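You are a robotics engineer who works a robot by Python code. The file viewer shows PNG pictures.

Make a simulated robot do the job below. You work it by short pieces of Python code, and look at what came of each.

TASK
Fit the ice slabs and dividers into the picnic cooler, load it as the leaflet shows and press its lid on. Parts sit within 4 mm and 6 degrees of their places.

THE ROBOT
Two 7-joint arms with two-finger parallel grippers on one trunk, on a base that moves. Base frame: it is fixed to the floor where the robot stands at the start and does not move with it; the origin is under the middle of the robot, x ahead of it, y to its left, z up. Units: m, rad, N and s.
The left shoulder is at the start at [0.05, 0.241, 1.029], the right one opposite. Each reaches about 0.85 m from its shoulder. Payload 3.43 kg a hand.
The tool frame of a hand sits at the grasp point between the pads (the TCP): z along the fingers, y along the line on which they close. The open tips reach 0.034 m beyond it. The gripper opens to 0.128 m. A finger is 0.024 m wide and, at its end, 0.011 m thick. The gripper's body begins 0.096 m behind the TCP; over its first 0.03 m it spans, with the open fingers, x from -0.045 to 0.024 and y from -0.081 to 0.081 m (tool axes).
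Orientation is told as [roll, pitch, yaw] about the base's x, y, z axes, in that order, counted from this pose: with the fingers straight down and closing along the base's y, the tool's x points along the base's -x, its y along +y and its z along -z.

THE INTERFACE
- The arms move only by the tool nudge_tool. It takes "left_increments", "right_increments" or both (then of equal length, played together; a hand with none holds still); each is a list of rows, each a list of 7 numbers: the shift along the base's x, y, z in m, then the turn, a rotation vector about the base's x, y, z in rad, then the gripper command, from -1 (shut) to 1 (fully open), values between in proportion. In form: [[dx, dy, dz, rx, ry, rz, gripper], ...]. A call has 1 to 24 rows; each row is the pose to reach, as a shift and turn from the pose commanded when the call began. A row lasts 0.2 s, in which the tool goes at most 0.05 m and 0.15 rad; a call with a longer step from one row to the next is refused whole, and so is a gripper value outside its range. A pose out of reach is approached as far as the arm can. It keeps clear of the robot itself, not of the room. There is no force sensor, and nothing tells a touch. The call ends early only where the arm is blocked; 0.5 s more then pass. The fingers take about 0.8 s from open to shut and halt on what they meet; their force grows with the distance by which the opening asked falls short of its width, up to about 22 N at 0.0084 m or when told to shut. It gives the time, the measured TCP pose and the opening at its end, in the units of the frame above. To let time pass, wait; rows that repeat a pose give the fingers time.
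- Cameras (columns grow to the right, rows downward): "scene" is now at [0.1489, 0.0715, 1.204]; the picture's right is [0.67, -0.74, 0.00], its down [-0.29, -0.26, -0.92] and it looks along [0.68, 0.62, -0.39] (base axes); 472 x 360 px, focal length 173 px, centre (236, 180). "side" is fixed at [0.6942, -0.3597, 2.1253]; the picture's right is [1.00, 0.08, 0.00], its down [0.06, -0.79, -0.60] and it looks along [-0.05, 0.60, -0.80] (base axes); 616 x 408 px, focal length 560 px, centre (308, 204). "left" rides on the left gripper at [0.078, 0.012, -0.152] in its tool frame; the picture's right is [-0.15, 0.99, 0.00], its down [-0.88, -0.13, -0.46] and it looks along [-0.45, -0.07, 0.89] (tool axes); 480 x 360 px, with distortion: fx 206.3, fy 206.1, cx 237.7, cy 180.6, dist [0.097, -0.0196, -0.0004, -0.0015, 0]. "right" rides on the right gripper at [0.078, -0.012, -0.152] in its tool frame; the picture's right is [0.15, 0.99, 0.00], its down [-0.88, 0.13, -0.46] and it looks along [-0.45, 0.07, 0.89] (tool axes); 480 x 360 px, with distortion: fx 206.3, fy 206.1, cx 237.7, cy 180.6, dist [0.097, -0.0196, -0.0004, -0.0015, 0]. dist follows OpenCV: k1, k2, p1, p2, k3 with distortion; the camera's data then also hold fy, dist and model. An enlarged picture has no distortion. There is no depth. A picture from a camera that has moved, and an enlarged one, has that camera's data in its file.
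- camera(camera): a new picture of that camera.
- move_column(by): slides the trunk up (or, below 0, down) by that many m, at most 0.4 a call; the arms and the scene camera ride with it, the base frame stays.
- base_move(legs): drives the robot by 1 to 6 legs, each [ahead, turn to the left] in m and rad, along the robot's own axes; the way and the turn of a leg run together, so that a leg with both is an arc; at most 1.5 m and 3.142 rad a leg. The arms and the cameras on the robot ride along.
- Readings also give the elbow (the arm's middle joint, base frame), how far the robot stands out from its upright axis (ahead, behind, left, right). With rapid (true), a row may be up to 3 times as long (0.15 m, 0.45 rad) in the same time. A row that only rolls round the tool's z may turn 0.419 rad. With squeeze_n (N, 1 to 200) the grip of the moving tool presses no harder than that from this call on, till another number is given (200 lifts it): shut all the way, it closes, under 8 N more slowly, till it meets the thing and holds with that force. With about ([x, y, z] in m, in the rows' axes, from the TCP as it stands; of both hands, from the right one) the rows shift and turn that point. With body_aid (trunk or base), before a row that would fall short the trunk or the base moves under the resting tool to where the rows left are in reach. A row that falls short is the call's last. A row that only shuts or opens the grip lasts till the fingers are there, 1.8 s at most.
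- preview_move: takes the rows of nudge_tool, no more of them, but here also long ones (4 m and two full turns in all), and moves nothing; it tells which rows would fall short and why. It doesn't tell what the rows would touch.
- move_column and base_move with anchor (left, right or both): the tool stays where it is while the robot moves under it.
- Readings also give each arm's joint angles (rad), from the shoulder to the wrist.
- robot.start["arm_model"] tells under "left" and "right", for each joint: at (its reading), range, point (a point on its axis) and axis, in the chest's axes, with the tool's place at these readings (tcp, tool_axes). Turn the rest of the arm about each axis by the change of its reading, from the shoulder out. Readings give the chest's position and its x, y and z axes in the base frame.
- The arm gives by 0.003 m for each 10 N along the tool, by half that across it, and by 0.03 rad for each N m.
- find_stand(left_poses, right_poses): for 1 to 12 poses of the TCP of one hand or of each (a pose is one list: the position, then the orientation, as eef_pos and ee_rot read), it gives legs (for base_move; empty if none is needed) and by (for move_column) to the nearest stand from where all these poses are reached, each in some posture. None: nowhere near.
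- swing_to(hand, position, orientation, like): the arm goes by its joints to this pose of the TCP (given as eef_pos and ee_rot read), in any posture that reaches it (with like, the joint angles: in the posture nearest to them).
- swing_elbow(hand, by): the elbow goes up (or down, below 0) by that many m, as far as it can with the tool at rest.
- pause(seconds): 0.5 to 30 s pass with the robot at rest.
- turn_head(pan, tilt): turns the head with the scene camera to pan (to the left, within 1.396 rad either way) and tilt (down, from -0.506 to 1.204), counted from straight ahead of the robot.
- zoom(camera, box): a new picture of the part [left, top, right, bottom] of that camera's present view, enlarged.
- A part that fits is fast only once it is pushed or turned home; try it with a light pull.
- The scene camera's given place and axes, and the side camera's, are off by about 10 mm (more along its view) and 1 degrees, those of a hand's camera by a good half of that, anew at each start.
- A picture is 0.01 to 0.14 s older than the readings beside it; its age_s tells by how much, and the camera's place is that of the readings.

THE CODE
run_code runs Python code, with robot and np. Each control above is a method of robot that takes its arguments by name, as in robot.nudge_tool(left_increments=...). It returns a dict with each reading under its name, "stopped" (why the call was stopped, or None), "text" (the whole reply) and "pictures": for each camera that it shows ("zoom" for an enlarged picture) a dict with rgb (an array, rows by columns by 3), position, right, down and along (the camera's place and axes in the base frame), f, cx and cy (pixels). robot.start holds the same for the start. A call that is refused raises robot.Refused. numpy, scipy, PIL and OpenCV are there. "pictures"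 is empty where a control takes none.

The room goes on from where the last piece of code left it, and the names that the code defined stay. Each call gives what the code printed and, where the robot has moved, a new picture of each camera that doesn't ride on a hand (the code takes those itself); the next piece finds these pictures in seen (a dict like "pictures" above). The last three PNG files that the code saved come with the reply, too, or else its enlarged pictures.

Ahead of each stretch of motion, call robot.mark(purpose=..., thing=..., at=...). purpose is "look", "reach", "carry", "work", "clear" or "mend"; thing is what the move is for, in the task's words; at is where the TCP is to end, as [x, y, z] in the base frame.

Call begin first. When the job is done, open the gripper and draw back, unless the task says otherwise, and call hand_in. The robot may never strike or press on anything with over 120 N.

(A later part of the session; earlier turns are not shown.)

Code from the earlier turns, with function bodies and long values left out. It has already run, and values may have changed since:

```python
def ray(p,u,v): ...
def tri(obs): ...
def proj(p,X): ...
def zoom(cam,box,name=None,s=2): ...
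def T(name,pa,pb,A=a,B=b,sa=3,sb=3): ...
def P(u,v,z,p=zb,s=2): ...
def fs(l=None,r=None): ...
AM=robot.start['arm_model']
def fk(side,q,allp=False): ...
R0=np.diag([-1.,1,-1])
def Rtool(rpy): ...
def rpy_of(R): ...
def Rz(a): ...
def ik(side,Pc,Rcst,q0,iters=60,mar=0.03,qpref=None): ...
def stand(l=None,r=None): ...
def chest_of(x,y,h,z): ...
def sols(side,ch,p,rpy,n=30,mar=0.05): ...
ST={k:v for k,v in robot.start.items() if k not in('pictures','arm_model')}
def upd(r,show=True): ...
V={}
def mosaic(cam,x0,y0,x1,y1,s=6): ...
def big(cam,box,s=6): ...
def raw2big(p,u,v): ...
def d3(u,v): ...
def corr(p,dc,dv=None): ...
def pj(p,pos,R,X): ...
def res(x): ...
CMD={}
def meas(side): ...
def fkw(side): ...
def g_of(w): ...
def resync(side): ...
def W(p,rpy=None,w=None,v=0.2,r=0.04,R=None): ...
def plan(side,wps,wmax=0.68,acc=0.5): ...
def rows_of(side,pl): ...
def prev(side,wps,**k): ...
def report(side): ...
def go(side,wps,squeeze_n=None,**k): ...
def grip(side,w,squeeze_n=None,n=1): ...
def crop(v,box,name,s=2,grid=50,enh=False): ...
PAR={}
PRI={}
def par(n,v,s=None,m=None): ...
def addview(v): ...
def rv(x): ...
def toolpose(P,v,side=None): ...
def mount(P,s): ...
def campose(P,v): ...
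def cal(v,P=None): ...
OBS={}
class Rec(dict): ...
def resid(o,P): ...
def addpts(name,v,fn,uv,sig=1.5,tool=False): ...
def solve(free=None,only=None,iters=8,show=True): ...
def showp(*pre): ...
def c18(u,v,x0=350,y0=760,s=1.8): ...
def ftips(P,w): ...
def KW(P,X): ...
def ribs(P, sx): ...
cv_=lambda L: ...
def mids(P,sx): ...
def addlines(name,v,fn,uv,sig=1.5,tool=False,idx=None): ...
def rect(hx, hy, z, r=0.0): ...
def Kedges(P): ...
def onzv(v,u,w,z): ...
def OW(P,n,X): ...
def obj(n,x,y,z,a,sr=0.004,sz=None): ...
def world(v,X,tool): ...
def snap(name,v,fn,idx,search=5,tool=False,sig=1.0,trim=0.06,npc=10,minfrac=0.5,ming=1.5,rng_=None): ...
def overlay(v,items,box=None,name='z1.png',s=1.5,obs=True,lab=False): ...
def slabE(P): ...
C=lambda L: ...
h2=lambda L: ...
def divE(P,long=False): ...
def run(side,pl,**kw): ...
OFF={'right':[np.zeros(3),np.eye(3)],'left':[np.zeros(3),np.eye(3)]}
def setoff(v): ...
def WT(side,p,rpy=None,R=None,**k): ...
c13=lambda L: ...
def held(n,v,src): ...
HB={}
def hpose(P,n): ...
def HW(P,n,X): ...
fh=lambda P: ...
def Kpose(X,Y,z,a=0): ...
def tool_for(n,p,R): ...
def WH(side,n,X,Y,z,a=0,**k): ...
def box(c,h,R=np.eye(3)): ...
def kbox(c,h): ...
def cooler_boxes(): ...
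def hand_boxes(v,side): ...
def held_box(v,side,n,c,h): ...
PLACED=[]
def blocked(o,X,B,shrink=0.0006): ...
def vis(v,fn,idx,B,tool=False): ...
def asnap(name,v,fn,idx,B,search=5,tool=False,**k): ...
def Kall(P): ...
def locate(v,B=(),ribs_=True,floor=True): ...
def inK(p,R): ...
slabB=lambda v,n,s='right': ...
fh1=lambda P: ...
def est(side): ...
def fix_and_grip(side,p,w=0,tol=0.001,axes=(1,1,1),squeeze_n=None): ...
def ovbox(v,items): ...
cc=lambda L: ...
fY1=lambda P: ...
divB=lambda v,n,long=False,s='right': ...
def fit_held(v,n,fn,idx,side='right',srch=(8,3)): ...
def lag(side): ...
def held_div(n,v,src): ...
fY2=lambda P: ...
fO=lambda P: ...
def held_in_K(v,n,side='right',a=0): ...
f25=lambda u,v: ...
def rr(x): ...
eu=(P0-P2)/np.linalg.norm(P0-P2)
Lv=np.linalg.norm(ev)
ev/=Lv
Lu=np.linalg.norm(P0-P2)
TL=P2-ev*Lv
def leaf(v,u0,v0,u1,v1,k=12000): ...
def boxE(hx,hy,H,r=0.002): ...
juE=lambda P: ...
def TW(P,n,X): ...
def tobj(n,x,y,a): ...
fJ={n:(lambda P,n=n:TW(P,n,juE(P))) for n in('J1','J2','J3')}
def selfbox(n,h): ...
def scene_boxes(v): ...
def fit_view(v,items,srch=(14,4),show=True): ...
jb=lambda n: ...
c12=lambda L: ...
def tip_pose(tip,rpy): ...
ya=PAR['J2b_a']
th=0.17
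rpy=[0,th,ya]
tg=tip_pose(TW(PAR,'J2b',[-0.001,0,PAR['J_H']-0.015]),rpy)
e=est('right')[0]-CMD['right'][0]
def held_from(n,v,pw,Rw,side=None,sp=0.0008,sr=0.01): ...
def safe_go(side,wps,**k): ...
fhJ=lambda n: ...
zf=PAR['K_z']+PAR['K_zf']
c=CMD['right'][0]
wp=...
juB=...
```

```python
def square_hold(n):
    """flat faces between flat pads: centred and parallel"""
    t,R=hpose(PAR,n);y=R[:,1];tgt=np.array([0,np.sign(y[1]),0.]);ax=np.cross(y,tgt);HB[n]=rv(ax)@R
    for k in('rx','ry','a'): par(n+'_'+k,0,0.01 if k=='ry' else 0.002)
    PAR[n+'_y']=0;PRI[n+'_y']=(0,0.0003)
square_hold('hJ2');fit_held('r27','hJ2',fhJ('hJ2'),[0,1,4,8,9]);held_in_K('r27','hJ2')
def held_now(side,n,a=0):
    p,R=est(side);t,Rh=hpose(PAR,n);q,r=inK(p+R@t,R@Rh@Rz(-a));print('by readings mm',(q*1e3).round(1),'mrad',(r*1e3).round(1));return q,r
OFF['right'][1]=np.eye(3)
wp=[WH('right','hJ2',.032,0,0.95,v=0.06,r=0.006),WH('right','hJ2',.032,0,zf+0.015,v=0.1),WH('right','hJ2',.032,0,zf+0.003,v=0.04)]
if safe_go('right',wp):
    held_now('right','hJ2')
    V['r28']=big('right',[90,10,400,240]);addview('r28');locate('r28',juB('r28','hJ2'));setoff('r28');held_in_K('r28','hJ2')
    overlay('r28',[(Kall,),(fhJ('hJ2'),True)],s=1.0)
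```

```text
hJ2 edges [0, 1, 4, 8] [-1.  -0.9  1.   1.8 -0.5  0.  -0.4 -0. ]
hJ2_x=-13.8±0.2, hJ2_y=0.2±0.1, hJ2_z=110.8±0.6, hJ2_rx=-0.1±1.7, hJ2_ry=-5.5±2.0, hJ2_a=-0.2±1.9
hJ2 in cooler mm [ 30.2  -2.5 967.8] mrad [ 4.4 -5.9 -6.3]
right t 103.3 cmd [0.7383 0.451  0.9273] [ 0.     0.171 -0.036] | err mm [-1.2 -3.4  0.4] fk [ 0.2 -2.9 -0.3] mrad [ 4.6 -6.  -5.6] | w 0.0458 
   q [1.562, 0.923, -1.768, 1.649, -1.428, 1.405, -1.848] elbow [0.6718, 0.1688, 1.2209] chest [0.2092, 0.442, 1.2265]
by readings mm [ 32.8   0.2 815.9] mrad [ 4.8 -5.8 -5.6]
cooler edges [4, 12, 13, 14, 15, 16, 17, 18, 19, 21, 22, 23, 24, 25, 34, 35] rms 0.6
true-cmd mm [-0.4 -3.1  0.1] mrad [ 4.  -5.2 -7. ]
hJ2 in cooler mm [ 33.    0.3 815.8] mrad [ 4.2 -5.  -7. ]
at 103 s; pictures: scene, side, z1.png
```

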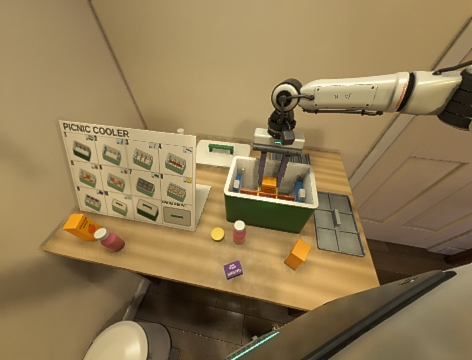

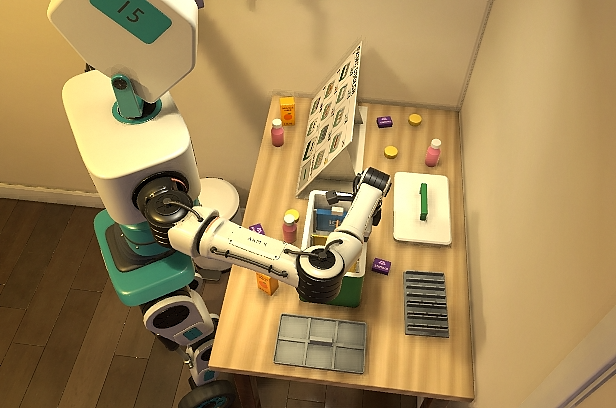

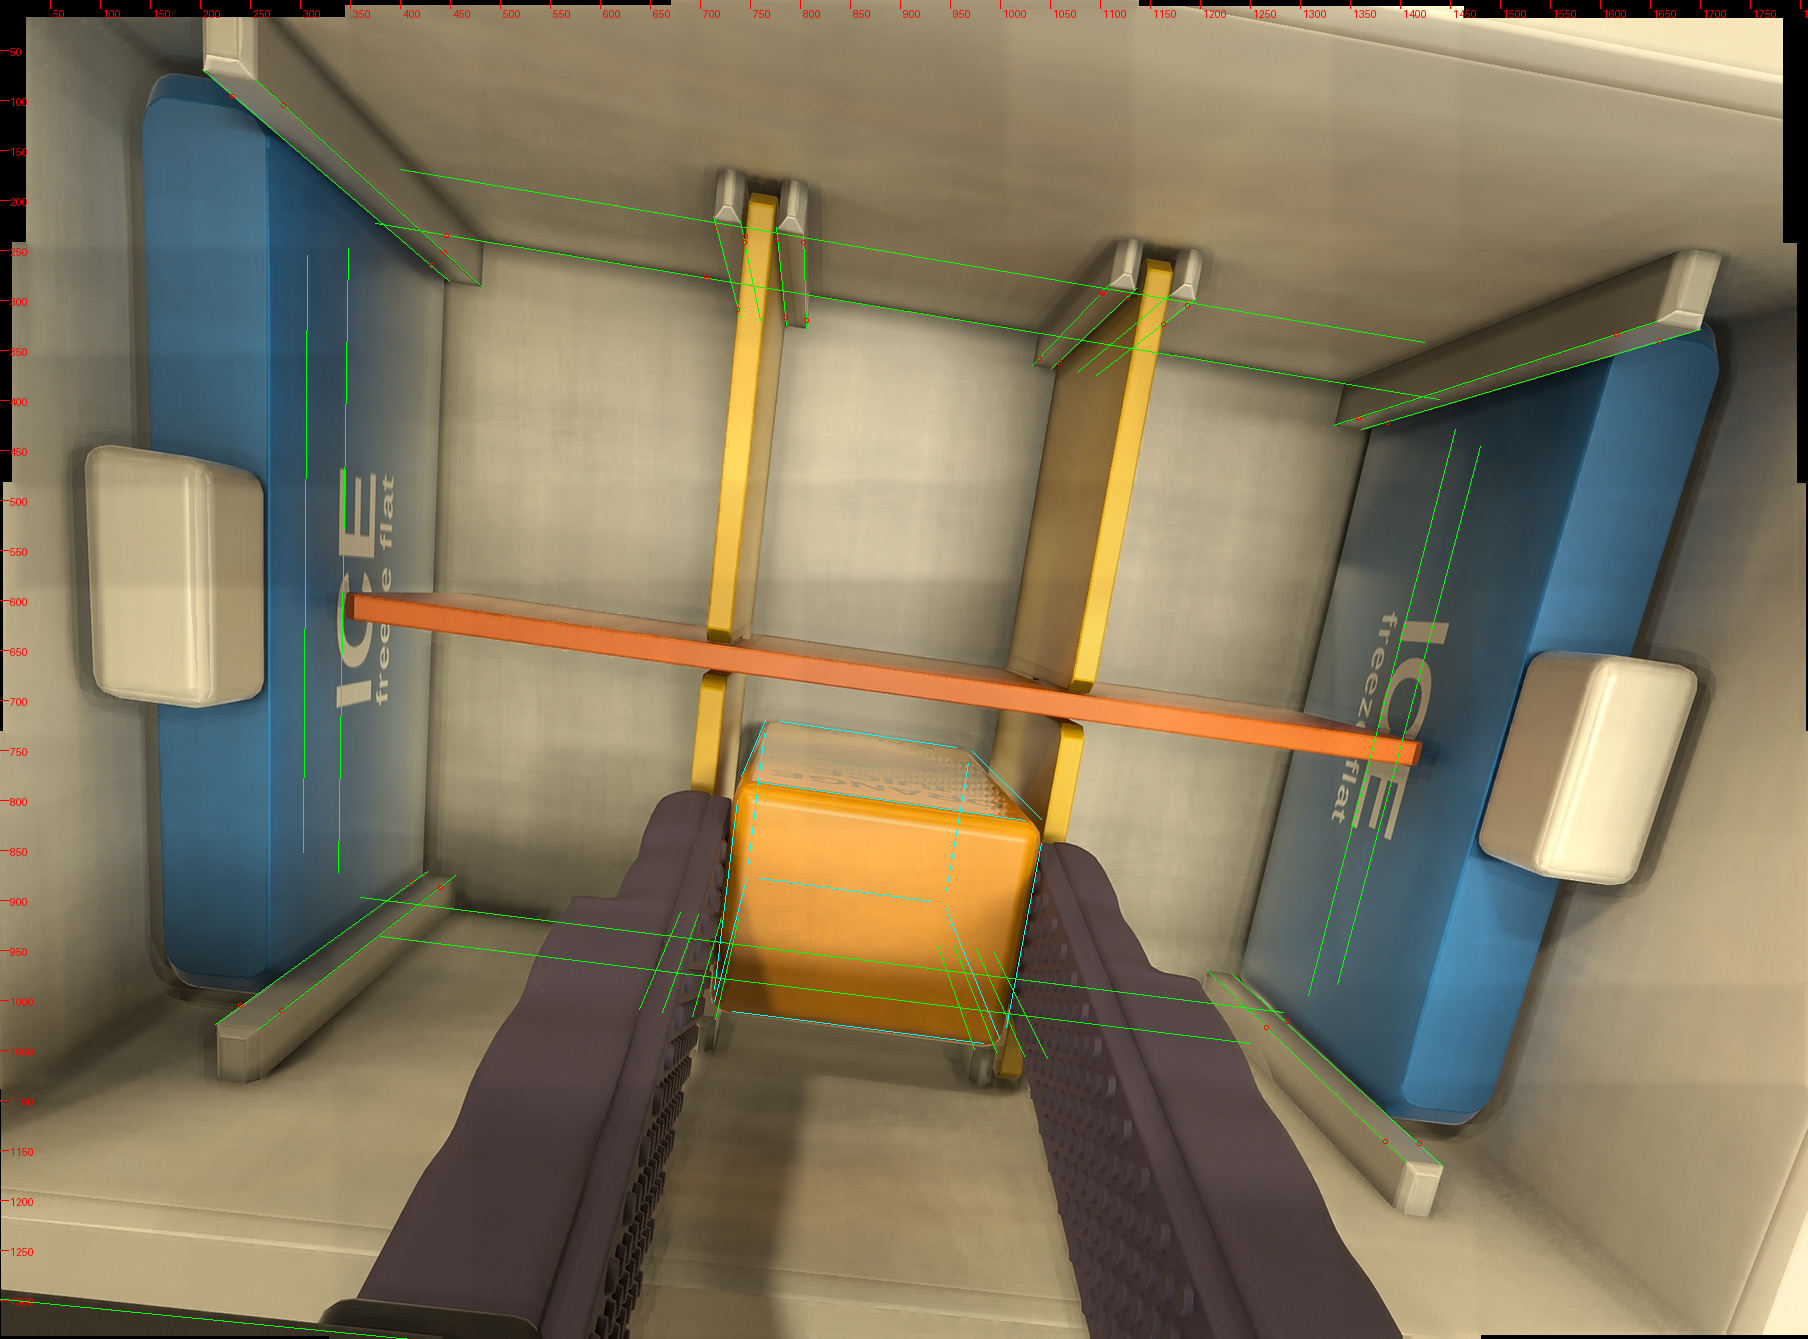

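```python
def setdown(side,n,X,Y,z,w,a=0,keep_rot=True):
    p,R=tool_for(n,*Kpose(X,Y,z,a));t,Rh=hpose(PAR,n)
    Rt=OFF[side][1]@CMD[side][1];p=Kpose(X,Y,z,a)[0]-Rt@t
    pl=plan(side,[W(p-OFF[side][0],v=0.02)]);pl.append((pl[-1][0],pl[-1][1],g_of(w)));return run(side,pl)
setdown('right','hJ2',.032,0,zf+0.0003,0.060)
PLACED.append(lambda:kbox([.032,0,PAR['K_zf']+.047],[.018,.023,.047]))
robot.mark(purpose='clear',thing='juice box',at=[0.735,0.45,1.07])
c=CMD['right'][0].copy()
safe_go('right',[W(c+[0,0,0.03],v=0.1,r=0.005),W(c+[-0.004,0,0.145],[0,0,-0.035],w=0.072,v=0.2)])
V['r29']=big('right',[90,10,400,240]);addview('r29');locate('r29');tobjK=lambda P,n,X:KW(P,np.array(X,float)@rv([0,0,P[n+'_a']]).T+np.array([P[n+'_x'],P[n+'_y'],P['K_zf']]))
tobj('pJ2',.032,0,0);fp=lambda P:tobjK(P,'pJ2',juE(P))
for s_ in(8,4): asnap('pJ2@r29','r29',fp,range(4),hand_boxes('r29','right'),s_);solve(free=lambda k:k.startswith('pJ2'),show=False)
showp('pJ2');overlay('r29',[(Kall,),(fp,)],s=1.0)
```

```text
right t 104.2 cmd [0.7373 0.4507 0.925 ] [ 0.     0.171 -0.036] | err mm [ 0.7 -1.7  1.2] fk [ 0.2 -3.  -0.7] mrad [ 2.6 -5.9 -5.3] | w 0.0595 
   q [1.557, 0.922, -1.77, 1.649, -1.431, 1.401, -1.845] elbow [0.6733, 0.1698, 1.2205] chest [0.2089, 0.4419, 1.2265]
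right t 105.9 cmd [0.7333 0.4507 1.07  ] [ 0.     0.    -0.035] | err mm [-1.1 -1.5 -1.3] fk [-1.1 -1.8 -0.3] mrad [ 3.9 -2.2 -7. ] | w 0.0717 
   q [1.819, 0.958, -1.651, 1.817, -1.401, 1.653, -1.684] elbow [0.6666, 0.1572, 1.2775] chest [0.209, 0.4421, 1.2308]
cooler edges [0, 1, 2, 3, 4, 5, 12, 13, 14, 16, 17, 18, 19, 21, 22, 23, 24, 25, 26, 27, 28, 29, 30, 31, 33, 34, 35] rms 0.86
pJ2_x=32.9±0.2, pJ2_y=0.0±0.2, pJ2_a=-8.4±8.9
at 106 s; pictures: scene, side, z1.png
```

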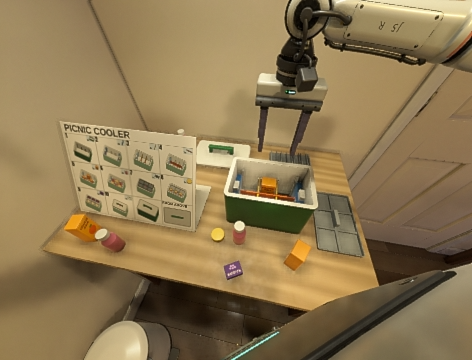

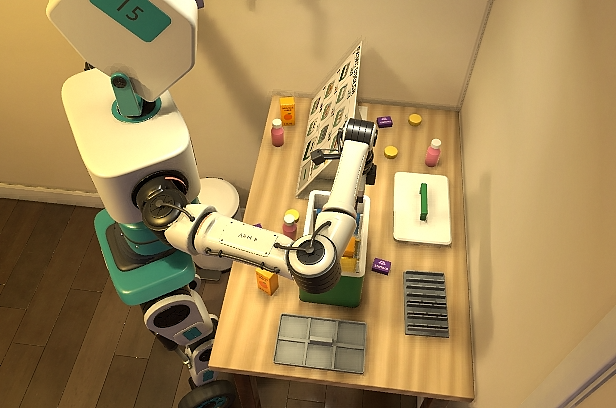

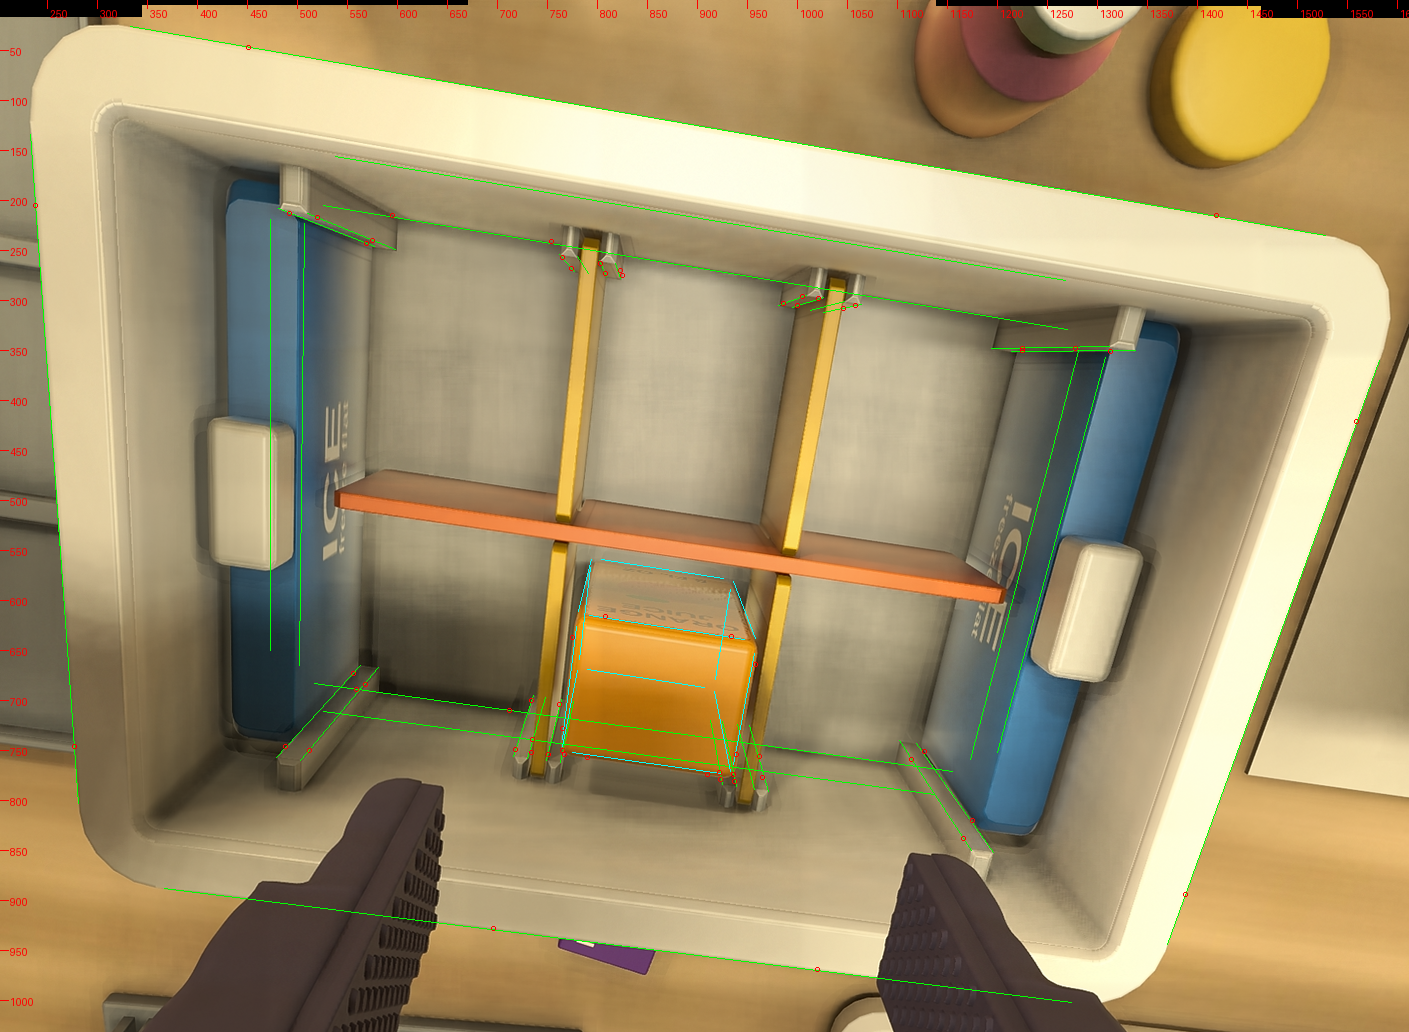

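```python
solve(show=False)
for n,(u,v) in dict(C2=(1076,207),C3=(931,404)).items(): print(n,onzv('d1',u,v,0.8175))
print('R3',[onzv('d1',u,v,0.8165) for u,v in[(846,201),(929,193),(943,240),(859,248)]])
print('lid',[onzv('d1',u,v,0.858) for u,v in[(1130,597),(1133,778)]],'wall',onzv('d1',1340,165,.8),onzv('d1',1400,1200,.8),onzv('d1',800,118,.8))
print('fins',onzv('d1',733,587,.802),onzv('d1',765,238,.802))
def lean_R(yaw,th): return Rtool([0,th,yaw])
def prev_at(st,side,poses,tag=''):
    x,y,h=st;c0=np.array(ST['chest position']);A=np.array(ST['chest axes']);h0=np.arctan2(A[0][1],A[0][0]);Rd=Rz(h0-h);pl=[]
    for p,yaw,th in poses:
        q=Rd@(np.array(p)-[x,y,0])+[c0[0],c0[1],0];pl.append((q,Rd@lean_R(np.radians(yaw),np.radians(th)),0.2))
    tx=robot.preview_move(**{side+'_increments':rows_of(side,pl)})['text'];print(tag,tx[:330])
def up(p,z): return [p[0],p[1],z]
def cell(X,Y,z): return list(Kpose(X,Y,z)[0])
FL,FM,FR,BL,BM,BR=[cell(X,Y,0.93) for X in(-.032,.032) for Y in(.0595,0,-.0595)]
J3p=[.515,.983,.918];J1p=[.531,.360,.918];B1p=[.572,.5235,.915];B2p=[.493,.885,.915];B3p=[.982,.844,.915];C1p=[.570,.591,.838];R1p=[.478,.527,.838]
for st in[(0.2468,0.4657,np.radians(-20)),(0.2468,0.4657,np.radians(-27))]:
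    print(st)
    s0=[([.60,.80,1.22],40,0),(up(J3p,1.05),100,0),(J3p,100,0),(up(J3p,1.12),100,0),([.62,.75,1.14],140,0),(up(FL,1.10),178,0),(FL,178,0),(up(FL,1.05),178,0)]
    prev_at(st,'left',s0+[(up(J1p,1.03),61,0),(J1p,61,0),(up(J1p,1.10),61,0),(up(FR,1.10),-2,0),(FR,-2,0),(up(FR,1.05),-2,0),(up(B1p,1.0),0,0),(B1p,0,0),(up(B1p,1.10),0,0),(up(FM,1.1),-2,0),(FM,-2,0)],'J3 J1 B1')
    s1=[(up(FM,1.1),-2,0),(FM,-2,0),(up(FM,1.1),-2,0)]
    prev_at(st,'left',s1+[([.62,.75,1.12],70,0),(up(B2p,1.03),120,0),(B2p,120,0),(up(B2p,1.12),120,0),([.63,.72,1.13],150,0),(up(BR,1.1),178,0),(BR,178,0),(up(BR,1.1),178,0),([.9,.7,1.1],190,15),(up(B3p,1.0),195,17),(B3p,195,17)],'B2 B3')
    s2=[(up(FM,1.1),80,0),(up(FM,1.05),178,0)]
    prev_at(st,'left',s2+[([.85,.62,1.1],190,5),([.86,.86,1.05],205,5),([.855,.865,.838],205,5),([.86,.86,1.0],205,10),([.90,.98,1.0],212,26),([.922,1.007,.835],212,26)],'C3 C2')
    prev_at(st,'left',s1+[(up(C1p,1.0),0,0),(C1p,0,0),(up(C1p,.95),0,0),(up(FL,1.02),0,0),(up(R1p,1.0),27,10),(R1p,27,10),(up(R1p,.9),27,10)],'C1 R1')
    prev_at(st,'left',s1+[([.68,.215,1.0],-2,0),([.68,.215,.845],-2,0),([.68,.215,1.02],-2,0),([.7,.45,1.02],88,0),([.7,.45,.97],88,0),([.7,.45,1.05],88,0),([.945,.655,1.0],88,0),([.945,.655,.87],88,0),([.945,.6,1.05],88,0),([.7,.45,1.05],88,0)],'tray lid')
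```

```text
C2 [0.9356 1.0198 0.8175]
C3 [0.8555 0.8651 0.8175]
R3 [array([0.809 , 1.0141, 0.8165]), array([0.8548, 1.0246, 0.8165]), array([0.8624, 0.9885, 0.8165]), array([0.8166, 0.9782, 0.8165])]
lid [array([0.9468, 0.7087, 0.858 ]), array([0.9441, 0.5989, 0.858 ])] wall [1.0886 1.0854 0.8   ] [1.0655 0.4179 0.8   ] [0.7833 1.0966 0.8   ]
fins [0.7566 0.7441 0.802 ] [0.7659 0.996  0.802 ]
(0.2468, 0.4657, np.float64(-0.3490658503988659))
J3 J1 B1 left hand would fall short: row 6, 7, 8, 9, 10, 11, 12, 13, 14, 15, 19 (row 6: joint 1, 7 at its end (1 is at the shoulder); short by 0.08 m and 1.833 rad; another posture of the arm reaches the last pose; with body_aid the robot looks for a place from which the rows are in reach)
B2 B3 left hand would fall short: row 2, 3, 5, 7, 8, 9, 10, 11, 12, 13, 14 (row 2: joint 1, 2 at its end (1 is at the shoulder); short by 0.064 m and 0.0 rad; another posture of the arm reaches the last pose; with body_aid the robot looks for a place from which the rows are in reach)
C3 C2 left hand would fall short: row 2, 3, 4, 5, 6, 7, 8 (row 2: joint 1, 7 at its end (1 is at the shoulder); short by 0.018 m and 1.693 rad; another posture of the arm reaches the last pose; with body_aid the robot looks for a place from which the rows are in reach)
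C1 R1 left hand would fall short: row 2, 3, 4, 5, 6, 8, 9, 10 (row 2: joint 1, 2 at its end (1 is at the shoulder); short by 0.064 m and 0.0 rad; the last pose is in reach with the trunk moved by -0.3 m; with body_aid the robot looks for a place from which the rows are in reach)
tray lid left hand would fall short: row 2, 3, 4, 5, 6, 7, 8, 11, 12 (row 2: joint 1, 2 at its end (1 is at the shoulder); short by 0.064 m and 0.0 rad; another posture of the arm reaches the last pose; with body_aid the robot looks for a place from which the rows are in reach)
(0.2468, 0.4657, np.float64(-0.47123889803846897))
J3 J1 B1 left hand would fall short: row 2, 3, 4, 6, 7, 8, 9, 15, 16, 17 (row 2: joint 2, 6 at its end (1 is at the shoulder); short by 0.057 m and 0.227 rad; another posture of the arm reaches the last pose; with body_aid the robot looks for a place from which the rows are in reach)
B2 B3 left hand would fall short: row 4, 5, 6, 7, 8, 9, 10, 11, 12, 13, 14 (row 4: joint 1, 6 at its end (1 is at the shoulder); short by 0.046 m and 0.192 rad; another posture of the arm reaches the last pose; with body_aid the robot looks for a place from which the rows are in reach)
C3 C2 left hand would fall short: row 2, 3, 4, 5, 6, 7, 8 (row 2: joint 1, 7 at its end (1 is at the shoulder); short by 0.017 m and 1.623 rad; another posture of the arm reaches the last pose; with body_aid the robot looks for a place from which the rows are in reach)
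C1 R1 left hand would fall short: row 4, 5, 6, 7, 8, 9, 10 (row 4: joint 4 at its end (1 is at the shoulder); short by 0.055 m and 0.0 rad; the last pose is in reach with the trunk moved by -0.3 m; with body_aid the robot looks for a place from which the rows are in reach)
tray lid left hand would fall short: row 4, 5, 6, 7, 11 (row 4: joint 1, 2 at its end (1 is at the shoulder); short by 0.179 m and 0.0 rad; another posture of the arm reaches the last pose; with body_aid the robot looks for a place from which the rows are in reach)
at 106 s; pictures: scene, side
```

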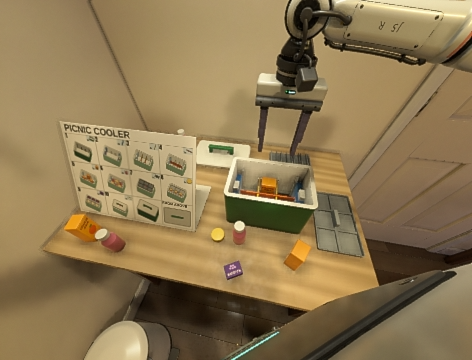

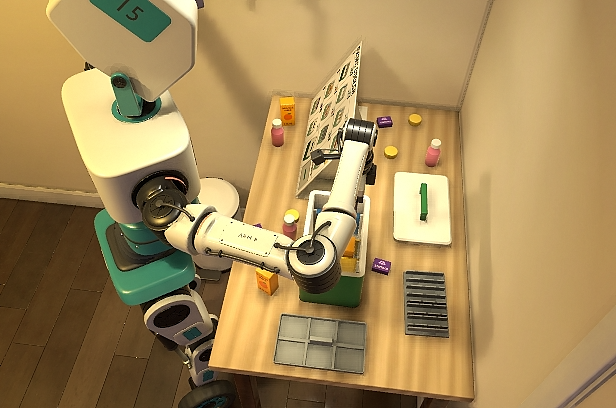

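```python
def Ry_(a): c,s=np.cos(a),np.sin(a);return np.array([[c,0,s],[0,1,0],[-s,0,c]])
def Rx_(a): c,s=np.cos(a),np.sin(a);return np.array([[1,0,0],[0,c,-s],[0,s,c]])
def Rz_(a): c,s=np.cos(a),np.sin(a);return np.array([[c,-s,0],[s,c,0],[0,0,1]])
wrap=lambda a:(a+np.pi)%(2*np.pi)-np.pi
q4s=np.linspace(0.14,2.6,300);EL=np.array([.02,0,-.31]);FA=np.array([-.02,0,-.30]);d4=np.array([np.linalg.norm(EL+Ry_(-a)@FA) for a in q4s])
def aik(side,Pc,Rt,psi):
    """all joint sets for elbow swivel psi (0 = elbow up, + = toward the robot's left seen along the arm)"""
    sg=1 if side=='left' else -1;S=np.array([.05,sg*.2412,0]);Wp=Pc-0.236*Rt[:,2];d=np.linalg.norm(Wp-S)
    if d>d4[0] or d<d4[-1]: return []
    q4=np.interp(-d,-d4,q4s);w=EL+Ry_(-q4)@FA;a0=w/np.linalg.norm(w);b0=EL-a0*(EL@a0);b0/=np.linalg.norm(b0)
    a1=(Wp-S)/d;upv=np.array([0,0,1.])-a1*a1[2];upv/=np.linalg.norm(upv);lf=np.cross(upv,a1);b1=upv*np.cos(psi)+lf*np.sin(psi)
    Rs=np.array([a1,b1,np.cross(a1,b1)]).T@np.array([a0,b0,np.cross(a0,b0)])
    out=[];B=np.arcsin(np.clip(-Rs[1,2],-1,1));A=np.arctan2(Rs[0,2],Rs[2,2]);Cc=np.arctan2(Rs[1,0],Rs[1,1])
    Rw=(Rs@Ry_(-q4)).T@Rt@R0;be=np.arccos(np.clip(Rw[2,2],-1,1));al=np.arctan2(Rw[1,2],Rw[0,2]);ga=np.arctan2(Rw[2,1],-Rw[2,0])
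    for br,(A_,B_,C_) in enumerate([(A,B,Cc),(A+np.pi,np.pi-B,Cc+np.pi)]):
        for wr,(a_,b_,g_) in enumerate([(al+np.pi,-be,ga+np.pi),(al,be,ga)]):
            out.append((('F','U')[br]+'+-'[wr],np.array([wrap(-A_),wrap(sg*B_),wrap(sg*C_),q4,wrap(sg*a_),-b_,wrap(sg*g_)]),S+Rs@EL,Wp))
    return out
for s_ in('left','right'):
    q=np.array(ST[s_+'_joint angles']);P_,Rt=fk(s_,q);print(s_,q,min(((np.abs(o[1]-q).max(),o[0],round(p_,2)) for p_ in np.arange(-3.14,3.14,.01) for o in aik(s_,P_,Rt,p_))))
LF=[np.array([PAR[f'p_lf_tr_{k}'] for k in range(3)]),np.array([.7363,1.082,1.0624])]
def leafclear(pts):
    """distance of points to the leaflet's board"""
    r=np.atleast_2d(pts)-TL;u=np.clip(r@eu,0,Lu);v=np.clip(r@ev,0,Lv);return np.linalg.norm(r-np.outer(u,eu)-np.outer(v,ev),axis=1)
def chestclear(pts):
    q=np.abs(np.atleast_2d(pts)-[0.01,0,-0.12])-[.11,.135,.2];return np.linalg.norm(np.maximum(q,0),axis=1)-0.025
def postures(st,side,p,yaw,th,zc=1.229,mar=0.08,roll=0):
    x,y,h=st;c=np.array([x,y,zc]);Rh=Rz_(h);Rw=Rtool([np.radians(roll),np.radians(th),np.radians(yaw)]);Pc=Rh.T@(np.array(p)-c);Rt=Rh.T@Rw;rg=np.array(AM[side]['range']);res={}
    for ps in range(-110,111,5):
        for tag,q,E,Wp in aik(side,Pc,Rt,np.radians(ps)):
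            m=np.minimum(q-rg[:,0],rg[:,1]-q);m[3]=rg[3,1]-q[3]+0.04
            if m.min()<mar: continue
            S=np.array([.05,.2412*(1 if side=='left' else -1),0]);t=np.linspace(0,1,8)[:,None];arm=np.vstack([S+t*(E-S),E+t*(Wp-E)])
            if leafclear(arm@Rh.T+c).min()<0.075 or chestclear(arm[3:]).min()<0.05: continue
            res.setdefault(tag,[]).append(ps)
    d=np.linalg.norm(Pc-0.236*Rt[:,2]-[.05,.2412*(1 if side=='left' else -1),0])
    def rs(L):
        o=[];a_=L[0]
        for u,v in zip(L,L[1:]+[999]):
            if v-u>5: o.append(f'{a_}..{u}');a_=v
        return ','.join(o)
    return f'd={d:.3f} '+' '.join(f'{k}[{rs(v)}]' for k,v in sorted(res.items()))
C2p=[.9356,1.02,.838];C3p=[.8555,.865,.838];R3p=[.8357,1.0013,.838];R2p=[.8306,.4475,.838];LIDp=[.9455,.654,.87];TRp=[.68,.215,.845]
def back(p,yaw,th): return list(np.array(p)+0.034*np.sin(np.radians(th))*np.array([np.cos(np.radians(yaw)),np.sin(np.radians(yaw)),0]))
for st in[(0.2468,0.4657,np.radians(-20)),(0.2468,0.4657,np.radians(-35))]:
    print(st)
    for n,p,yaw,th in[('J3',J3p,100,0),('J3up',up(J3p,1.1),100,0),('FL',FL,178,0),('FLup',up(FL,1.09),178,0),('J1',J1p,61,0),('J1up',up(J1p,1.09),61,0),('FR',FR,178,0),('FRup',up(FR,1.09),178,0),('B1',B1p,100,0),('B1up',up(B1p,1.09),100,0),('B2',B2p,160,0),('B2up',up(B2p,1.09),160,0),('BL',BL,178,15),('BLup',up(BL,1.09),178,15),('B3',back(B3p,195,17),195,17),('B3up',up(B3p,1.05),195,17),('C3',C3p,205,0),('C2',back(C2p,212,26),212,26),('C2up',up(back(C2p,212,26),1.0),212,26),('R3',back(R3p,193,12),193,12),('R2',R2p,77,0),('lid',LIDp,88,0),('tray',TRp,178,0),('C1',C1p,100,0),('R1',R1p,27,10)]:
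        print('  ',n,postures(st,'left',p,yaw,th))
```

```text
left [-0.012  2.367  0.693  1.593 -0.646  2.007 -2.594] (np.float64(0.002591464405999999), 'U+', np.float64(1.23))
right [ 1.819  0.958 -1.651  1.817 -1.401  1.653 -1.684] (np.float64(0.003866058374891068), 'F+', np.float64(-1.54))
(0.2468, 0.4657, np.float64(-0.3490658503988659))
   J3 d=0.346 F+[-110..-25] F-[-110..-10] U+[-40..-25,-5..80] U-[-40..-10,10..80]
   J3up d=0.354 F+[-100..-55] F-[-100..-20] U+[100..100] U-[100..100]
   FL d=0.343 F+[50..110] F-[50..110]
   FLup d=0.351 F+[45..100] F-[45..100] U+[55..75] U-[55..75]
   J1 d=0.359 F+[25..110]
   J1up d=0.364 F+[5..100] F-[20..45]
   FR d=0.411 F+[35..110] F-[35..110]
   FRup d=0.417 F+[25..105] F-[25..105]
   B1 d=0.260 F+[50..110] F-[50..110]
   B1up d=0.266 F+[40..100] F-[55..100] U+[50..75] U-[55..75]
   B2 d=0.252 F+[-110..-10] F-[-110..-10] U+[-10..65] U-[-10..-5]
   B2up d=0.259 F+[-100..-20] F-[-100..-20]
   BL d=0.347 F+[50..110] F-[50..110]
   BLup d=0.351 F+[45..105] F-[45..105] U+[55..75] U-[55..75]
   B3 d=0.557 F+[-110..-35,55..110] F-[-110..-35,55..110]
   B3up d=0.562 F+[-110..-25,60..110] F-[-110..-25,60..110] U+[20..65] U-[25..65]
   C3 d=0.538 F+[-75..-35,50..55] F-[-75..-35,50..55]
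   C2 d=0.568 
   C2up d=0.539 F+[-110..-10,75..110] F-[-110..-15,75..110] U+[-10..75] U-[15..75]
   R3 d=0.536 
   R2 d=0.531 F+[45..90] F-[45..90]
   lid d=0.583 F+[-110..-40,45..100] F-[-110..-40,45..100]
   tray d=0.571 F+[50..110] F-[50..110]
   C1 d=0.262 F+[65..110] F-[65..95]
   R1 d=0.247 F+[60..110] F-[60..110]
(0.2468, 0.4657, np.float64(-0.6108652381980153))
   J3 d=0.367 F+[-100..-35] F-[-100..-35] U+[-60..-20,0..10] U-[-60..-10,10..10]
   J3up d=0.375 F+[-100..-40] F-[-100..-30] U+[-75..-55] U-[-75..-55]
   FL d=0.281 F+[70..110] F-[70..110] U+[40..70] U-[40..70]
   FLup d=0.291 F+[75..100] F-[75..100] U+[45..85] U-[45..85]
   J1 d=0.303 F+[30..110] F-[30..105]
   J1up d=0.310 F+[15..100] F-[20..30,80..100]
   FR d=0.348 F+[50..100] F-[50..100]
   FRup d=0.355 F+[45..100] F-[45..100] U+[60..75] U-[60..75]
   B1 d=0.199 
   B1up d=0.207 
   B2 d=0.271 F+[-100..-85] F-[-100..-30] U+[-10..0] U-[-60..-5]
   B2up d=0.277 F+[-95..-20] F-[-100..-20]
   BL d=0.286 F+[70..110] F-[70..110] U+[40..65] U-[40..65]
   BLup d=0.291 F+[75..100] F-[75..100] U+[45..85] U-[45..85]
   B3 d=0.523 F+[-110..-15,75..105] F-[-110..-15,75..105] U+[-20..70] U-[-20..-10,20..70]
   B3up d=0.527 F+[-110..10,100..110] F-[-110..-15,100..110] U+[-5..95] U-[30..95]
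   C3 d=0.511 F+[-90..-20] F-[-90..-20] U+[-10..60] U-[20..60]
   C2 d=0.551 F+[-65..-30] F-[-65..-30]
   C2up d=0.521 F+[-110..10,105..110] F-[-110..-10,105..110] U+[-45..110] U-[-45..-10,20..110]
   R3 d=0.526 
   R2 d=0.472 F+[50..85] F-[50..85]
   lid d=0.534 F+[-110..-35,55..95] F-[-110..-35,55..95]
   tray d=0.512 F+[40..110] F-[40..110]
   C1 d=0.216 
   R1 d=0.202
at 106 s; pictures: none, as the robot has not moved
```

```python
def boxpts(lo,hi,n=(3,5,3)):
    g=np.stack(np.meshgrid(*[np.linspace(a_,b_,k) for a_,b_,k in zip(lo,hi,n)],indexing='ij'),-1).reshape(-1,3);return g
def handpts(side,w=0.06):
    cy=.012 if side=='left' else -.012
    P_=[boxpts([-.045,-.083,-.16],[.026,.083,-.096]),boxpts([-.067,-.022,-.16],[-.045,.022,-.108],(2,2,2)),boxpts([.063,cy-.022,-.195],[.108,cy+.022,-.143],(2,2,2))]
    P_+=[np.array([[.044*np.cos(a_),.044*np.sin(a_),z] for a_ in np.arange(0,6.28,.785) for z in(-.17,-.205)])]
    P_+=[boxpts([-.012,s_*(w/2),-.09],[.012,s_*(w/2+.015),0.0],(2,2,3)) for s_ in(-1,1)]
    return np.vstack(P_)
FIN=np.array([[.70+.06*t_-(0 if y<.8 else -.008),y,1.02-.22*t_] for y in(.744,.996) for t_ in np.linspace(0,1,12)])
def room(pts):
    pts=np.atleast_2d(pts);wall=np.minimum(1.0655+.035*(pts[:,1]-.418)-pts[:,0],1.113-.035*(pts[:,0]-.45)-pts[:,1])
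    fin=np.linalg.norm(pts[:,None]-FIN[None],axis=2).min(1)
    return np.minimum(leafclear(pts),fin),wall
def clear_of(st,side,p,Rw,psi,tags=('F+',),zc=1.229,w=0.06):
    x,y,h=st;c=np.array([x,y,zc]);Rh=Rz_(h);Pc=Rh.T@(np.array(p)-c);rg=np.array(AM[side]['range']);out=[]
    for tag,q,E,Wp in aik(side,Pc,Rh.T@Rw,psi):
        if tag not in tags: continue
        m=np.minimum(q-rg[:,0],rg[:,1]-q);m[3]=rg[3,1]-q[3]+0.04
        S=np.array([.05,.2412*(1 if side=='left' else -1),0]);t=np.linspace(0,1,13)[:,None];arm=np.vstack([S+t*(E-S),E+t*(Wp-E)]);rad=np.r_[np.full(12,.047),.065,.065,np.full(11,.042),.055]
        l_,w_=room(arm@Rh.T+c);out.append(dict(tag=tag,q=q,m=m.min(),leaf=(l_-rad).min(),wall=(w_-rad).min(),E=Rh@E+c,chest=(chestclear(arm[3:])-rad[3:]).min()))
    return out
def best(st,p,yaws,ths,tags=('F+','F-','U+','U-'),side='left',top=3):
    res=[]
    for yaw in yaws:
        for th in ths:
            Rw=Rtool([0,np.radians(th),np.radians(yaw)]);tcp=np.array(p)-0.034*Rw[:,2];l_,w_=room(handpts(side)@Rw.T+tcp);hc=(l_.min(),w_.min())
            for ps in range(-80,81,10):
                for o in clear_of(st,side,tcp,Rw,np.radians(ps),tags):
                    if o['m']>0.06 and o['q'][3]>0.5: res.append((min(o['leaf'],hc[0],hc[1]+.015),yaw,th,ps,o['tag'],o['leaf'],hc,o['q']))
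    res.sort(key=lambda r:-r[0]);seen_=set()
    for r in res:
        if r[4] in seen_: continue
        seen_.add(r[4]);print('     %.3f yaw %d lean %d psi %d %s arm-leaf %.3f hand %s q %s'%(r[0],r[1],r[2],r[3],r[4],r[5],np.round(r[6],3),r[7].round(2)))
for st in[(0.2468,0.4657,np.radians(-20)),(0.2468,0.4657,np.radians(-30)),(0.2468,0.4657,np.radians(-42)),(0.245,0.492,np.radians(-30)),(0.245,0.492,np.radians(-42))]:
    print(st);print('  C2');best(st,[.9356,1.02,.806],[190,205,220,235,250],range(5,36,5))
    print('  R3');best(st,[.8357,1.0013,.805],[103,193,283,13],range(-25,26,5))
```

```text
(0.2468, 0.4657, np.float64(-0.3490658503988659))
  C2
     0.037 yaw 235 lean 25 psi -40 F+ arm-leaf 0.037 hand [0.071 0.051] q [1.54 0.59 2.5  0.75 0.67 0.56 0.31]
     0.037 yaw 235 lean 25 psi -40 F- arm-leaf 0.037 hand [0.071 0.051] q [ 1.54  0.59  2.5   0.75 -2.47 -0.56 -2.83]
  R3
     0.036 yaw 103 lean -25 psi -50 F+ arm-leaf 0.039 hand [0.036 0.09 ] q [ 1.56  0.41  2.33  0.96  0.57  0.76 -1.87]
     0.036 yaw 103 lean -25 psi -50 F- arm-leaf 0.039 hand [0.036 0.09 ] q [ 1.56  0.41  2.33  0.96 -2.57 -0.76  1.27]
     0.002 yaw 193 lean 10 psi 20 U+ arm-leaf 0.002 hand [0.016 0.017] q [-1.07  2.01 -0.12  1.08 -0.44  0.6  -0.2 ]
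     0.002 yaw 193 lean 10 psi 20 U- arm-leaf 0.002 hand [0.016 0.017] q [-1.07  2.01 -0.12  1.08  2.7  -0.6   2.94]
(0.2468, 0.4657, np.float64(-0.5235987755982988))
  C2
     0.057 yaw 250 lean 25 psi -40 F+ arm-leaf 0.057 hand [0.091 0.051] q [1.55 0.78 2.5  0.77 0.52 0.6  0.65]
     0.057 yaw 250 lean 25 psi -40 F- arm-leaf 0.057 hand [0.091 0.051] q [ 1.55  0.78  2.5   0.77 -2.63 -0.6  -2.49]
     0.019 yaw 220 lean 30 psi 20 U+ arm-leaf 0.019 hand [0.05  0.043] q [-1.06  1.89 -0.16  1.09 -1.25  0.29  1.05]
     0.019 yaw 220 lean 30 psi 20 U- arm-leaf 0.019 hand [0.05  0.043] q [-1.06  1.89 -0.16  1.09  1.89 -0.29 -2.09]
  R3
     0.036 yaw 103 lean -25 psi -70 F+ arm-leaf 0.041 hand [0.036 0.09 ] q [ 1.43  0.5   2.1   1.1   1.06  0.8  -2.19]
     0.036 yaw 103 lean -25 psi -70 F- arm-leaf 0.041 hand [0.036 0.09 ] q [ 1.43  0.5   2.1   1.1  -2.08 -0.8   0.95]
     0.035 yaw 283 lean 20 psi 20 U+ arm-leaf 0.045 hand [0.035 0.05 ] q [-1.07  1.95 -0.13  1.08 -0.99  0.8   1.89]
     0.035 yaw 283 lean 20 psi 20 U- arm-leaf 0.045 hand [0.035 0.05 ] q [-1.07  1.95 -0.13  1.08  2.15 -0.8  -1.25]
(0.2468, 0.4657, np.float64(-0.7330382858376184))
  C2
     0.069 yaw 250 lean 30 psi -40 F+ arm-leaf 0.069 hand [0.09  0.068] q [1.62 1.   2.45 0.97 0.57 0.39 0.53]
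     0.069 yaw 250 lean 30 psi -40 F- arm-leaf 0.069 hand [0.09  0.068] q [ 1.62  1.    2.45  0.97 -2.57 -0.39 -2.61]
     0.064 yaw 250 lean 25 psi 10 U+ arm-leaf 0.064 hand [0.091 0.051] q [-1.06  1.77 -0.34  0.86 -0.79  0.56  1.17]
     0.064 yaw 250 lean 25 psi 10 U- arm-leaf 0.064 hand [0.091 0.051] q [-1.06  1.77 -0.34  0.86  2.36 -0.56 -1.97]
  R3
     0.036 yaw 103 lean -25 psi -80 F+ arm-leaf 0.042 hand [0.036 0.09 ] q [ 1.31  0.73  2.08  1.16  1.31  0.84 -2.4 ]
     0.036 yaw 103 lean -25 psi -80 F- arm-leaf 0.042 hand [0.036 0.09 ] q [ 1.31  0.73  2.08  1.16 -1.83 -0.84  0.74]
     0.036 yaw 103 lean -25 psi -10 U+ arm-leaf 0.062 hand [0.036 0.09 ] q [-0.99  1.98 -0.71  1.16 -0.49  0.55 -1.45]
     0.036 yaw 103 lean -25 psi -10 U- arm-leaf 0.062 hand [0.036 0.09 ] q [-0.99  1.98 -0.71  1.16  2.65 -0.55  1.69]
(0.245, 0.492, np.float64(-0.5235987755982988))
  C2
     0.062 yaw 250 lean 25 psi -40 F+ arm-leaf 0.062 hand [0.091 0.051] q [1.59 0.71 2.47 0.86 0.53 0.56 0.67]
     0.062 yaw 250 lean 25 psi -40 F- arm-leaf 0.062 hand [0.091 0.051] q [ 1.59  0.71  2.47  0.86 -2.61 -0.56 -2.47]
     0.028 yaw 220 lean 25 psi 30 U+ arm-leaf 0.028 hand [0.063 0.035] q [-1.08  1.84  0.02  1.06 -1.22  0.46  0.92]
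     0.028 yaw 220 lean 25 psi 30 U- arm-leaf 0.028 hand [0.063 0.035] q [-1.08  1.84  0.02  1.06  1.92 -0.46 -2.22]
  R3
     0.036 yaw 103 lean -25 psi -70 F+ arm-leaf 0.041 hand [0.036 0.09 ] q [ 1.45  0.43  2.09  1.16  1.08  0.8  -2.18]
     0.036 yaw 103 lean -25 psi -70 F- arm-leaf 0.041 hand [0.036 0.09 ] q [ 1.45  0.43  2.09  1.16 -2.06 -0.8   0.96]
     0.035 yaw 283 lean 20 psi 10 U+ arm-leaf 0.052 hand [0.035 0.05 ] q [-1.09  2.09 -0.26  1.15 -0.81  0.71  1.89]
     0.035 yaw 283 lean 20 psi 10 U- arm-leaf 0.052 hand [0.035 0.05 ] q [-1.09  2.09 -0.26  1.15  2.33 -0.71 -1.25]
(0.245, 0.492, np.float64(-0.7330382858376184))
  C2
     0.075 yaw 250 lean 30 psi -30 F+ arm-leaf 0.075 hand [0.09  0.068] q [1.76 0.99 2.49 1.05 0.19 0.32 0.8 ]
     0.074 yaw 250 lean 30 psi -40 F- arm-leaf 0.074 hand [0.09  0.068] q [ 1.66  0.93  2.42  1.05 -2.56 -0.36 -2.59]
     0.069 yaw 250 lean 30 psi 0 U+ arm-leaf 0.069 hand [0.09  0.068] q [-1.08  1.93 -0.46  1.05 -0.91  0.42  1.5 ]
     0.069 yaw 250 lean 30 psi 0 U- arm-leaf 0.069 hand [0.09  0.068] q [-1.08  1.93 -0.46  1.05  2.23 -0.42 -1.64]
  R3
     0.036 yaw 103 lean -25 psi -80 F+ arm-leaf 0.043 hand [0.036 0.09 ] q [ 1.33  0.65  2.06  1.24  1.33  0.84 -2.39]
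     0.036 yaw 103 lean -25 psi -80 F- arm-leaf 0.043 hand [0.036 0.09 ] q [ 1.33  0.65  2.06  1.24 -1.81 -0.84  0.75]
     0.036 yaw 103 lean -25 psi -10 U+ arm-leaf 0.065 hand [0.036 0.09 ] q [-0.99  2.04 -0.7   1.24 -0.53  0.53 -1.37]
     0.036 yaw 103 lean -25 psi -10 U- arm-leaf 0.065 hand [0.036 0.09 ] q [-0.99  2.04 -0.7   1.24  2.62 -0.53  1.77]
at 106 s; pictures: none, as the robot has not moved
```

```python
for v,L in dict(r1=[(1230,398),(1350,285)],l1=[(1150,205),(1230,60)],r24=[(910,120),(910,20)]).items():
    print(v,[onzv(v,u,w,0.0).round(3) for u,w in L],[onzv(v,u,w,0.1).round(3) for u,w in L])
zz=zoom('side',[0,170,120,250],'z1.png',2);zz=dict(zz);zz['cam']='side';zz['cx']-=.5;zz['cy']-=.5;V['d5']=zz
for hd in(10,14,18):
    st=(0.2425,0.463,np.radians(hd));print(hd)
    for n,p,yaw,th in[('J3',J3p,100,0),('J3up',up(J3p,1.05),100,0),('FL',FL,-2,0),('FLup',up(FL,1.09),-2,0),('B2',B2p,30,0),('B2up',up(B2p,1.05),30,0),('FM',FM,-2,0),('FMup',up(FM,1.09),-2,0),('BL',BL,-2,0)]:
        print('  L',n,postures(st,'left',p,yaw,th))
    for n,p,yaw,th in[('J1',J1p,61,12),('J1up',up(J1p,1.05),61,12),('FR',FR,-2,12),('B1',B1p,0,0),('BR',BR,-2,0),('FM',FM,-2,0)]:
        print('  R',n,postures(st,'right',p,yaw,th))
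st=(0.2425,0.463,np.radians(14))
for ps in(50,60,70,80,90,100):
    for o in clear_of(st,'left',up(J3p,0.96),Rtool([0,0,np.radians(100)]),np.radians(ps),('F+','U+')): print(ps,o['tag'],o['q'].round(2),o['E'].round(3),round(o['m'],2))
```

```text
r1 [array([0.418, 1.168, 0.   ]), array([0.243, 1.177, 0.   ])] [array([0.42, 1.13, 0.1 ]), array([0.257, 1.138, 0.1  ])]
l1 [array([0.546, 1.149, 0.   ]), array([0.352, 1.158, 0.   ])] [array([0.524, 1.128, 0.1  ]), array([0.344, 1.137, 0.1  ])]
r24 [array([0.498, 1.111, 0.   ]), array([0.428, 1.113, 0.   ])] [array([0.49, 1.08, 0.1 ]), array([0.427, 1.081, 0.1  ])]
10
  L J3 d=0.388 F+[-25..-25,80..110] F-[-110..-25,80..110] U+[20..80] U-[20..80]
  L J3up d=0.385 F+[-40..-15,95..105] F-[-105..-15,95..105] U+[30..95] U-[30..95]
  L FL d=0.470 F+[30..110] F-[30..110]
  L FLup d=0.475 F+[15..105] F-[20..105]
  L B2 d=0.310 F+[-45..-40,80..110] F-[-45..-40,80..110] U+[25..75] U-[25..75]
  L B2up d=0.305 F+[-30..-30,95..105] F-[-30..-30,95..105] U+[40..90] U-[40..90]
  L FM d=0.496 F+[35..110] F-[35..110]
  L FMup d=0.501 F+[30..105] F-[30..105]
  L BL d=0.529 F+[30..110] F-[30..110]
  R J1 d=0.290 F+[-105..-40] F-[-105..-40]
  R J1up d=0.283 F+[-95..-30] F-[-95..-25]
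  R FR d=0.418 F+[-110..-45] F-[-110..-45]
  R B1 d=0.383 F+[-110..-25] F-[-110..-25]
  R BR d=0.430 F+[-110..-45] F-[-110..-45]
  R FM d=0.404 F+[-110..-40] F-[-110..-40]
14
  L J3 d=0.400 F+[75..110] F-[-70..-35,75..110] U+[25..70] U-[25..70]
  L J3up d=0.397 F+[-45..-20,85..105] F-[-60..-20,85..105] U+[35..90] U-[35..90]
  L FL d=0.485 F+[30..110] F-[30..110]
  L FLup d=0.491 F+[25..105] F-[25..105]
  L B2 d=0.324 F+[75..110] F-[75..110] U+[30..70] U-[30..70]
  L B2up d=0.319 F+[85..105] F-[85..105] U+[40..90] U-[40..90]
  L FM d=0.510 F+[45..110] F-[45..110]
  L FMup d=0.516 F+[40..105] F-[40..105]
  L BL d=0.544 F+[35..110] F-[35..110]
  R J1 d=0.274 F+[-105..-45] F-[-105..-45]
  R J1up d=0.267 F+[-95..-30] F-[-95..-30] U+[-70..-65] U-[-70..-65]
  R FR d=0.401 F+[-110..-50] F-[-110..-50]
  R B1 d=0.368 F+[-110..-25] F-[-110..-25]
  R BR d=0.413 F+[-110..-50] F-[-110..-50]
  R FM d=0.387 F+[-110..-40] F-[-110..-40]
18
  L J3 d=0.414 F+[-35..-35,70..110] F-[-60..-35,70..110] U+[30..65] U-[30..65]
  L J3up d=0.411 F+[-50..-30,75..105] F-[-50..-30,75..105] U+[35..85] U-[35..85]
  L FL d=0.500 F+[35..110] F-[35..110]
  L FLup d=0.506 F+[35..105] F-[35..105]
  L B2 d=0.338 F+[70..110] F-[70..110] U+[35..65] U-[35..65]
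  L B2up d=0.334 F+[75..105] F-[75..105] U+[40..85] U-[40..85]
  L FM d=0.525 F+[60..110] F-[60..110]
  L FMup d=0.530 F+[55..110] F-[55..110]
  L BL d=0.560 F+[50..110] F-[50..110]
  R J1 d=0.257 F+[-105..-50] F-[-105..-50]
  R J1up d=0.250 F+[-100..-40] F-[-100..-40] U+[-70..-55] U-[-70..-55]
  R FR d=0.384 F+[-110..-50] F-[-110..-50]
  R B1 d=0.353 F+[-110..-30] F-[-110..-30]
  R BR d=0.397 F+[-110..-50] F-[-110..-50]
  R FM d=0.370 F+[-110..-45] F-[-110..-45]
50 F+ [ 2.63  1.02 -3.09  1.87 -1.19  0.96 -1.3 ] [0.264 0.988 1.361] -0.53
50 U+ [-0.52  2.12  0.05  1.87 -1.19  0.96 -1.3 ] [0.264 0.988 1.361] 0.44
60 F+ [ 2.59  1.16 -2.96  1.87 -1.32  1.1  -1.25] [0.246 1.003 1.328] -0.39
60 U+ [-0.55  1.99  0.18  1.87 -1.32  1.1  -1.25] [0.246 1.003 1.328] 0.58
70 F+ [ 2.48  1.29 -2.74  1.87 -1.43  1.24 -1.22] [0.231 1.013 1.291] -0.17
70 U+ [-0.67  1.85  0.4   1.87 -1.43  1.24 -1.22] [0.231 1.013 1.291] 0.49
80 F+ [ 2.11  1.4  -2.27  1.87 -1.54  1.38 -1.21] [0.222 1.019 1.252] 0.29
80 U+ [-1.03  1.74  0.87  1.87 -1.54  1.38 -1.21] [0.222 1.019 1.252] 0.12
90 F+ [ 1.19  1.43 -1.26  1.87 -1.64  1.52 -1.21] [0.217 1.019 1.212] 0.48
90 U+ [-1.95  1.71  1.88  1.87 -1.64  1.52 -1.21] [0.217 1.019 1.212] -0.8
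100 F+ [ 0.59  1.34 -0.56  1.87 -1.74  1.66 -1.23] [0.217 1.014 1.171] 0.34
100 U+ [-2.56  1.8   2.58  1.87 -1.74  1.66 -1.23] [0.217 1.014 1.171] -1.4
at 106 s; pictures: z1.png
```

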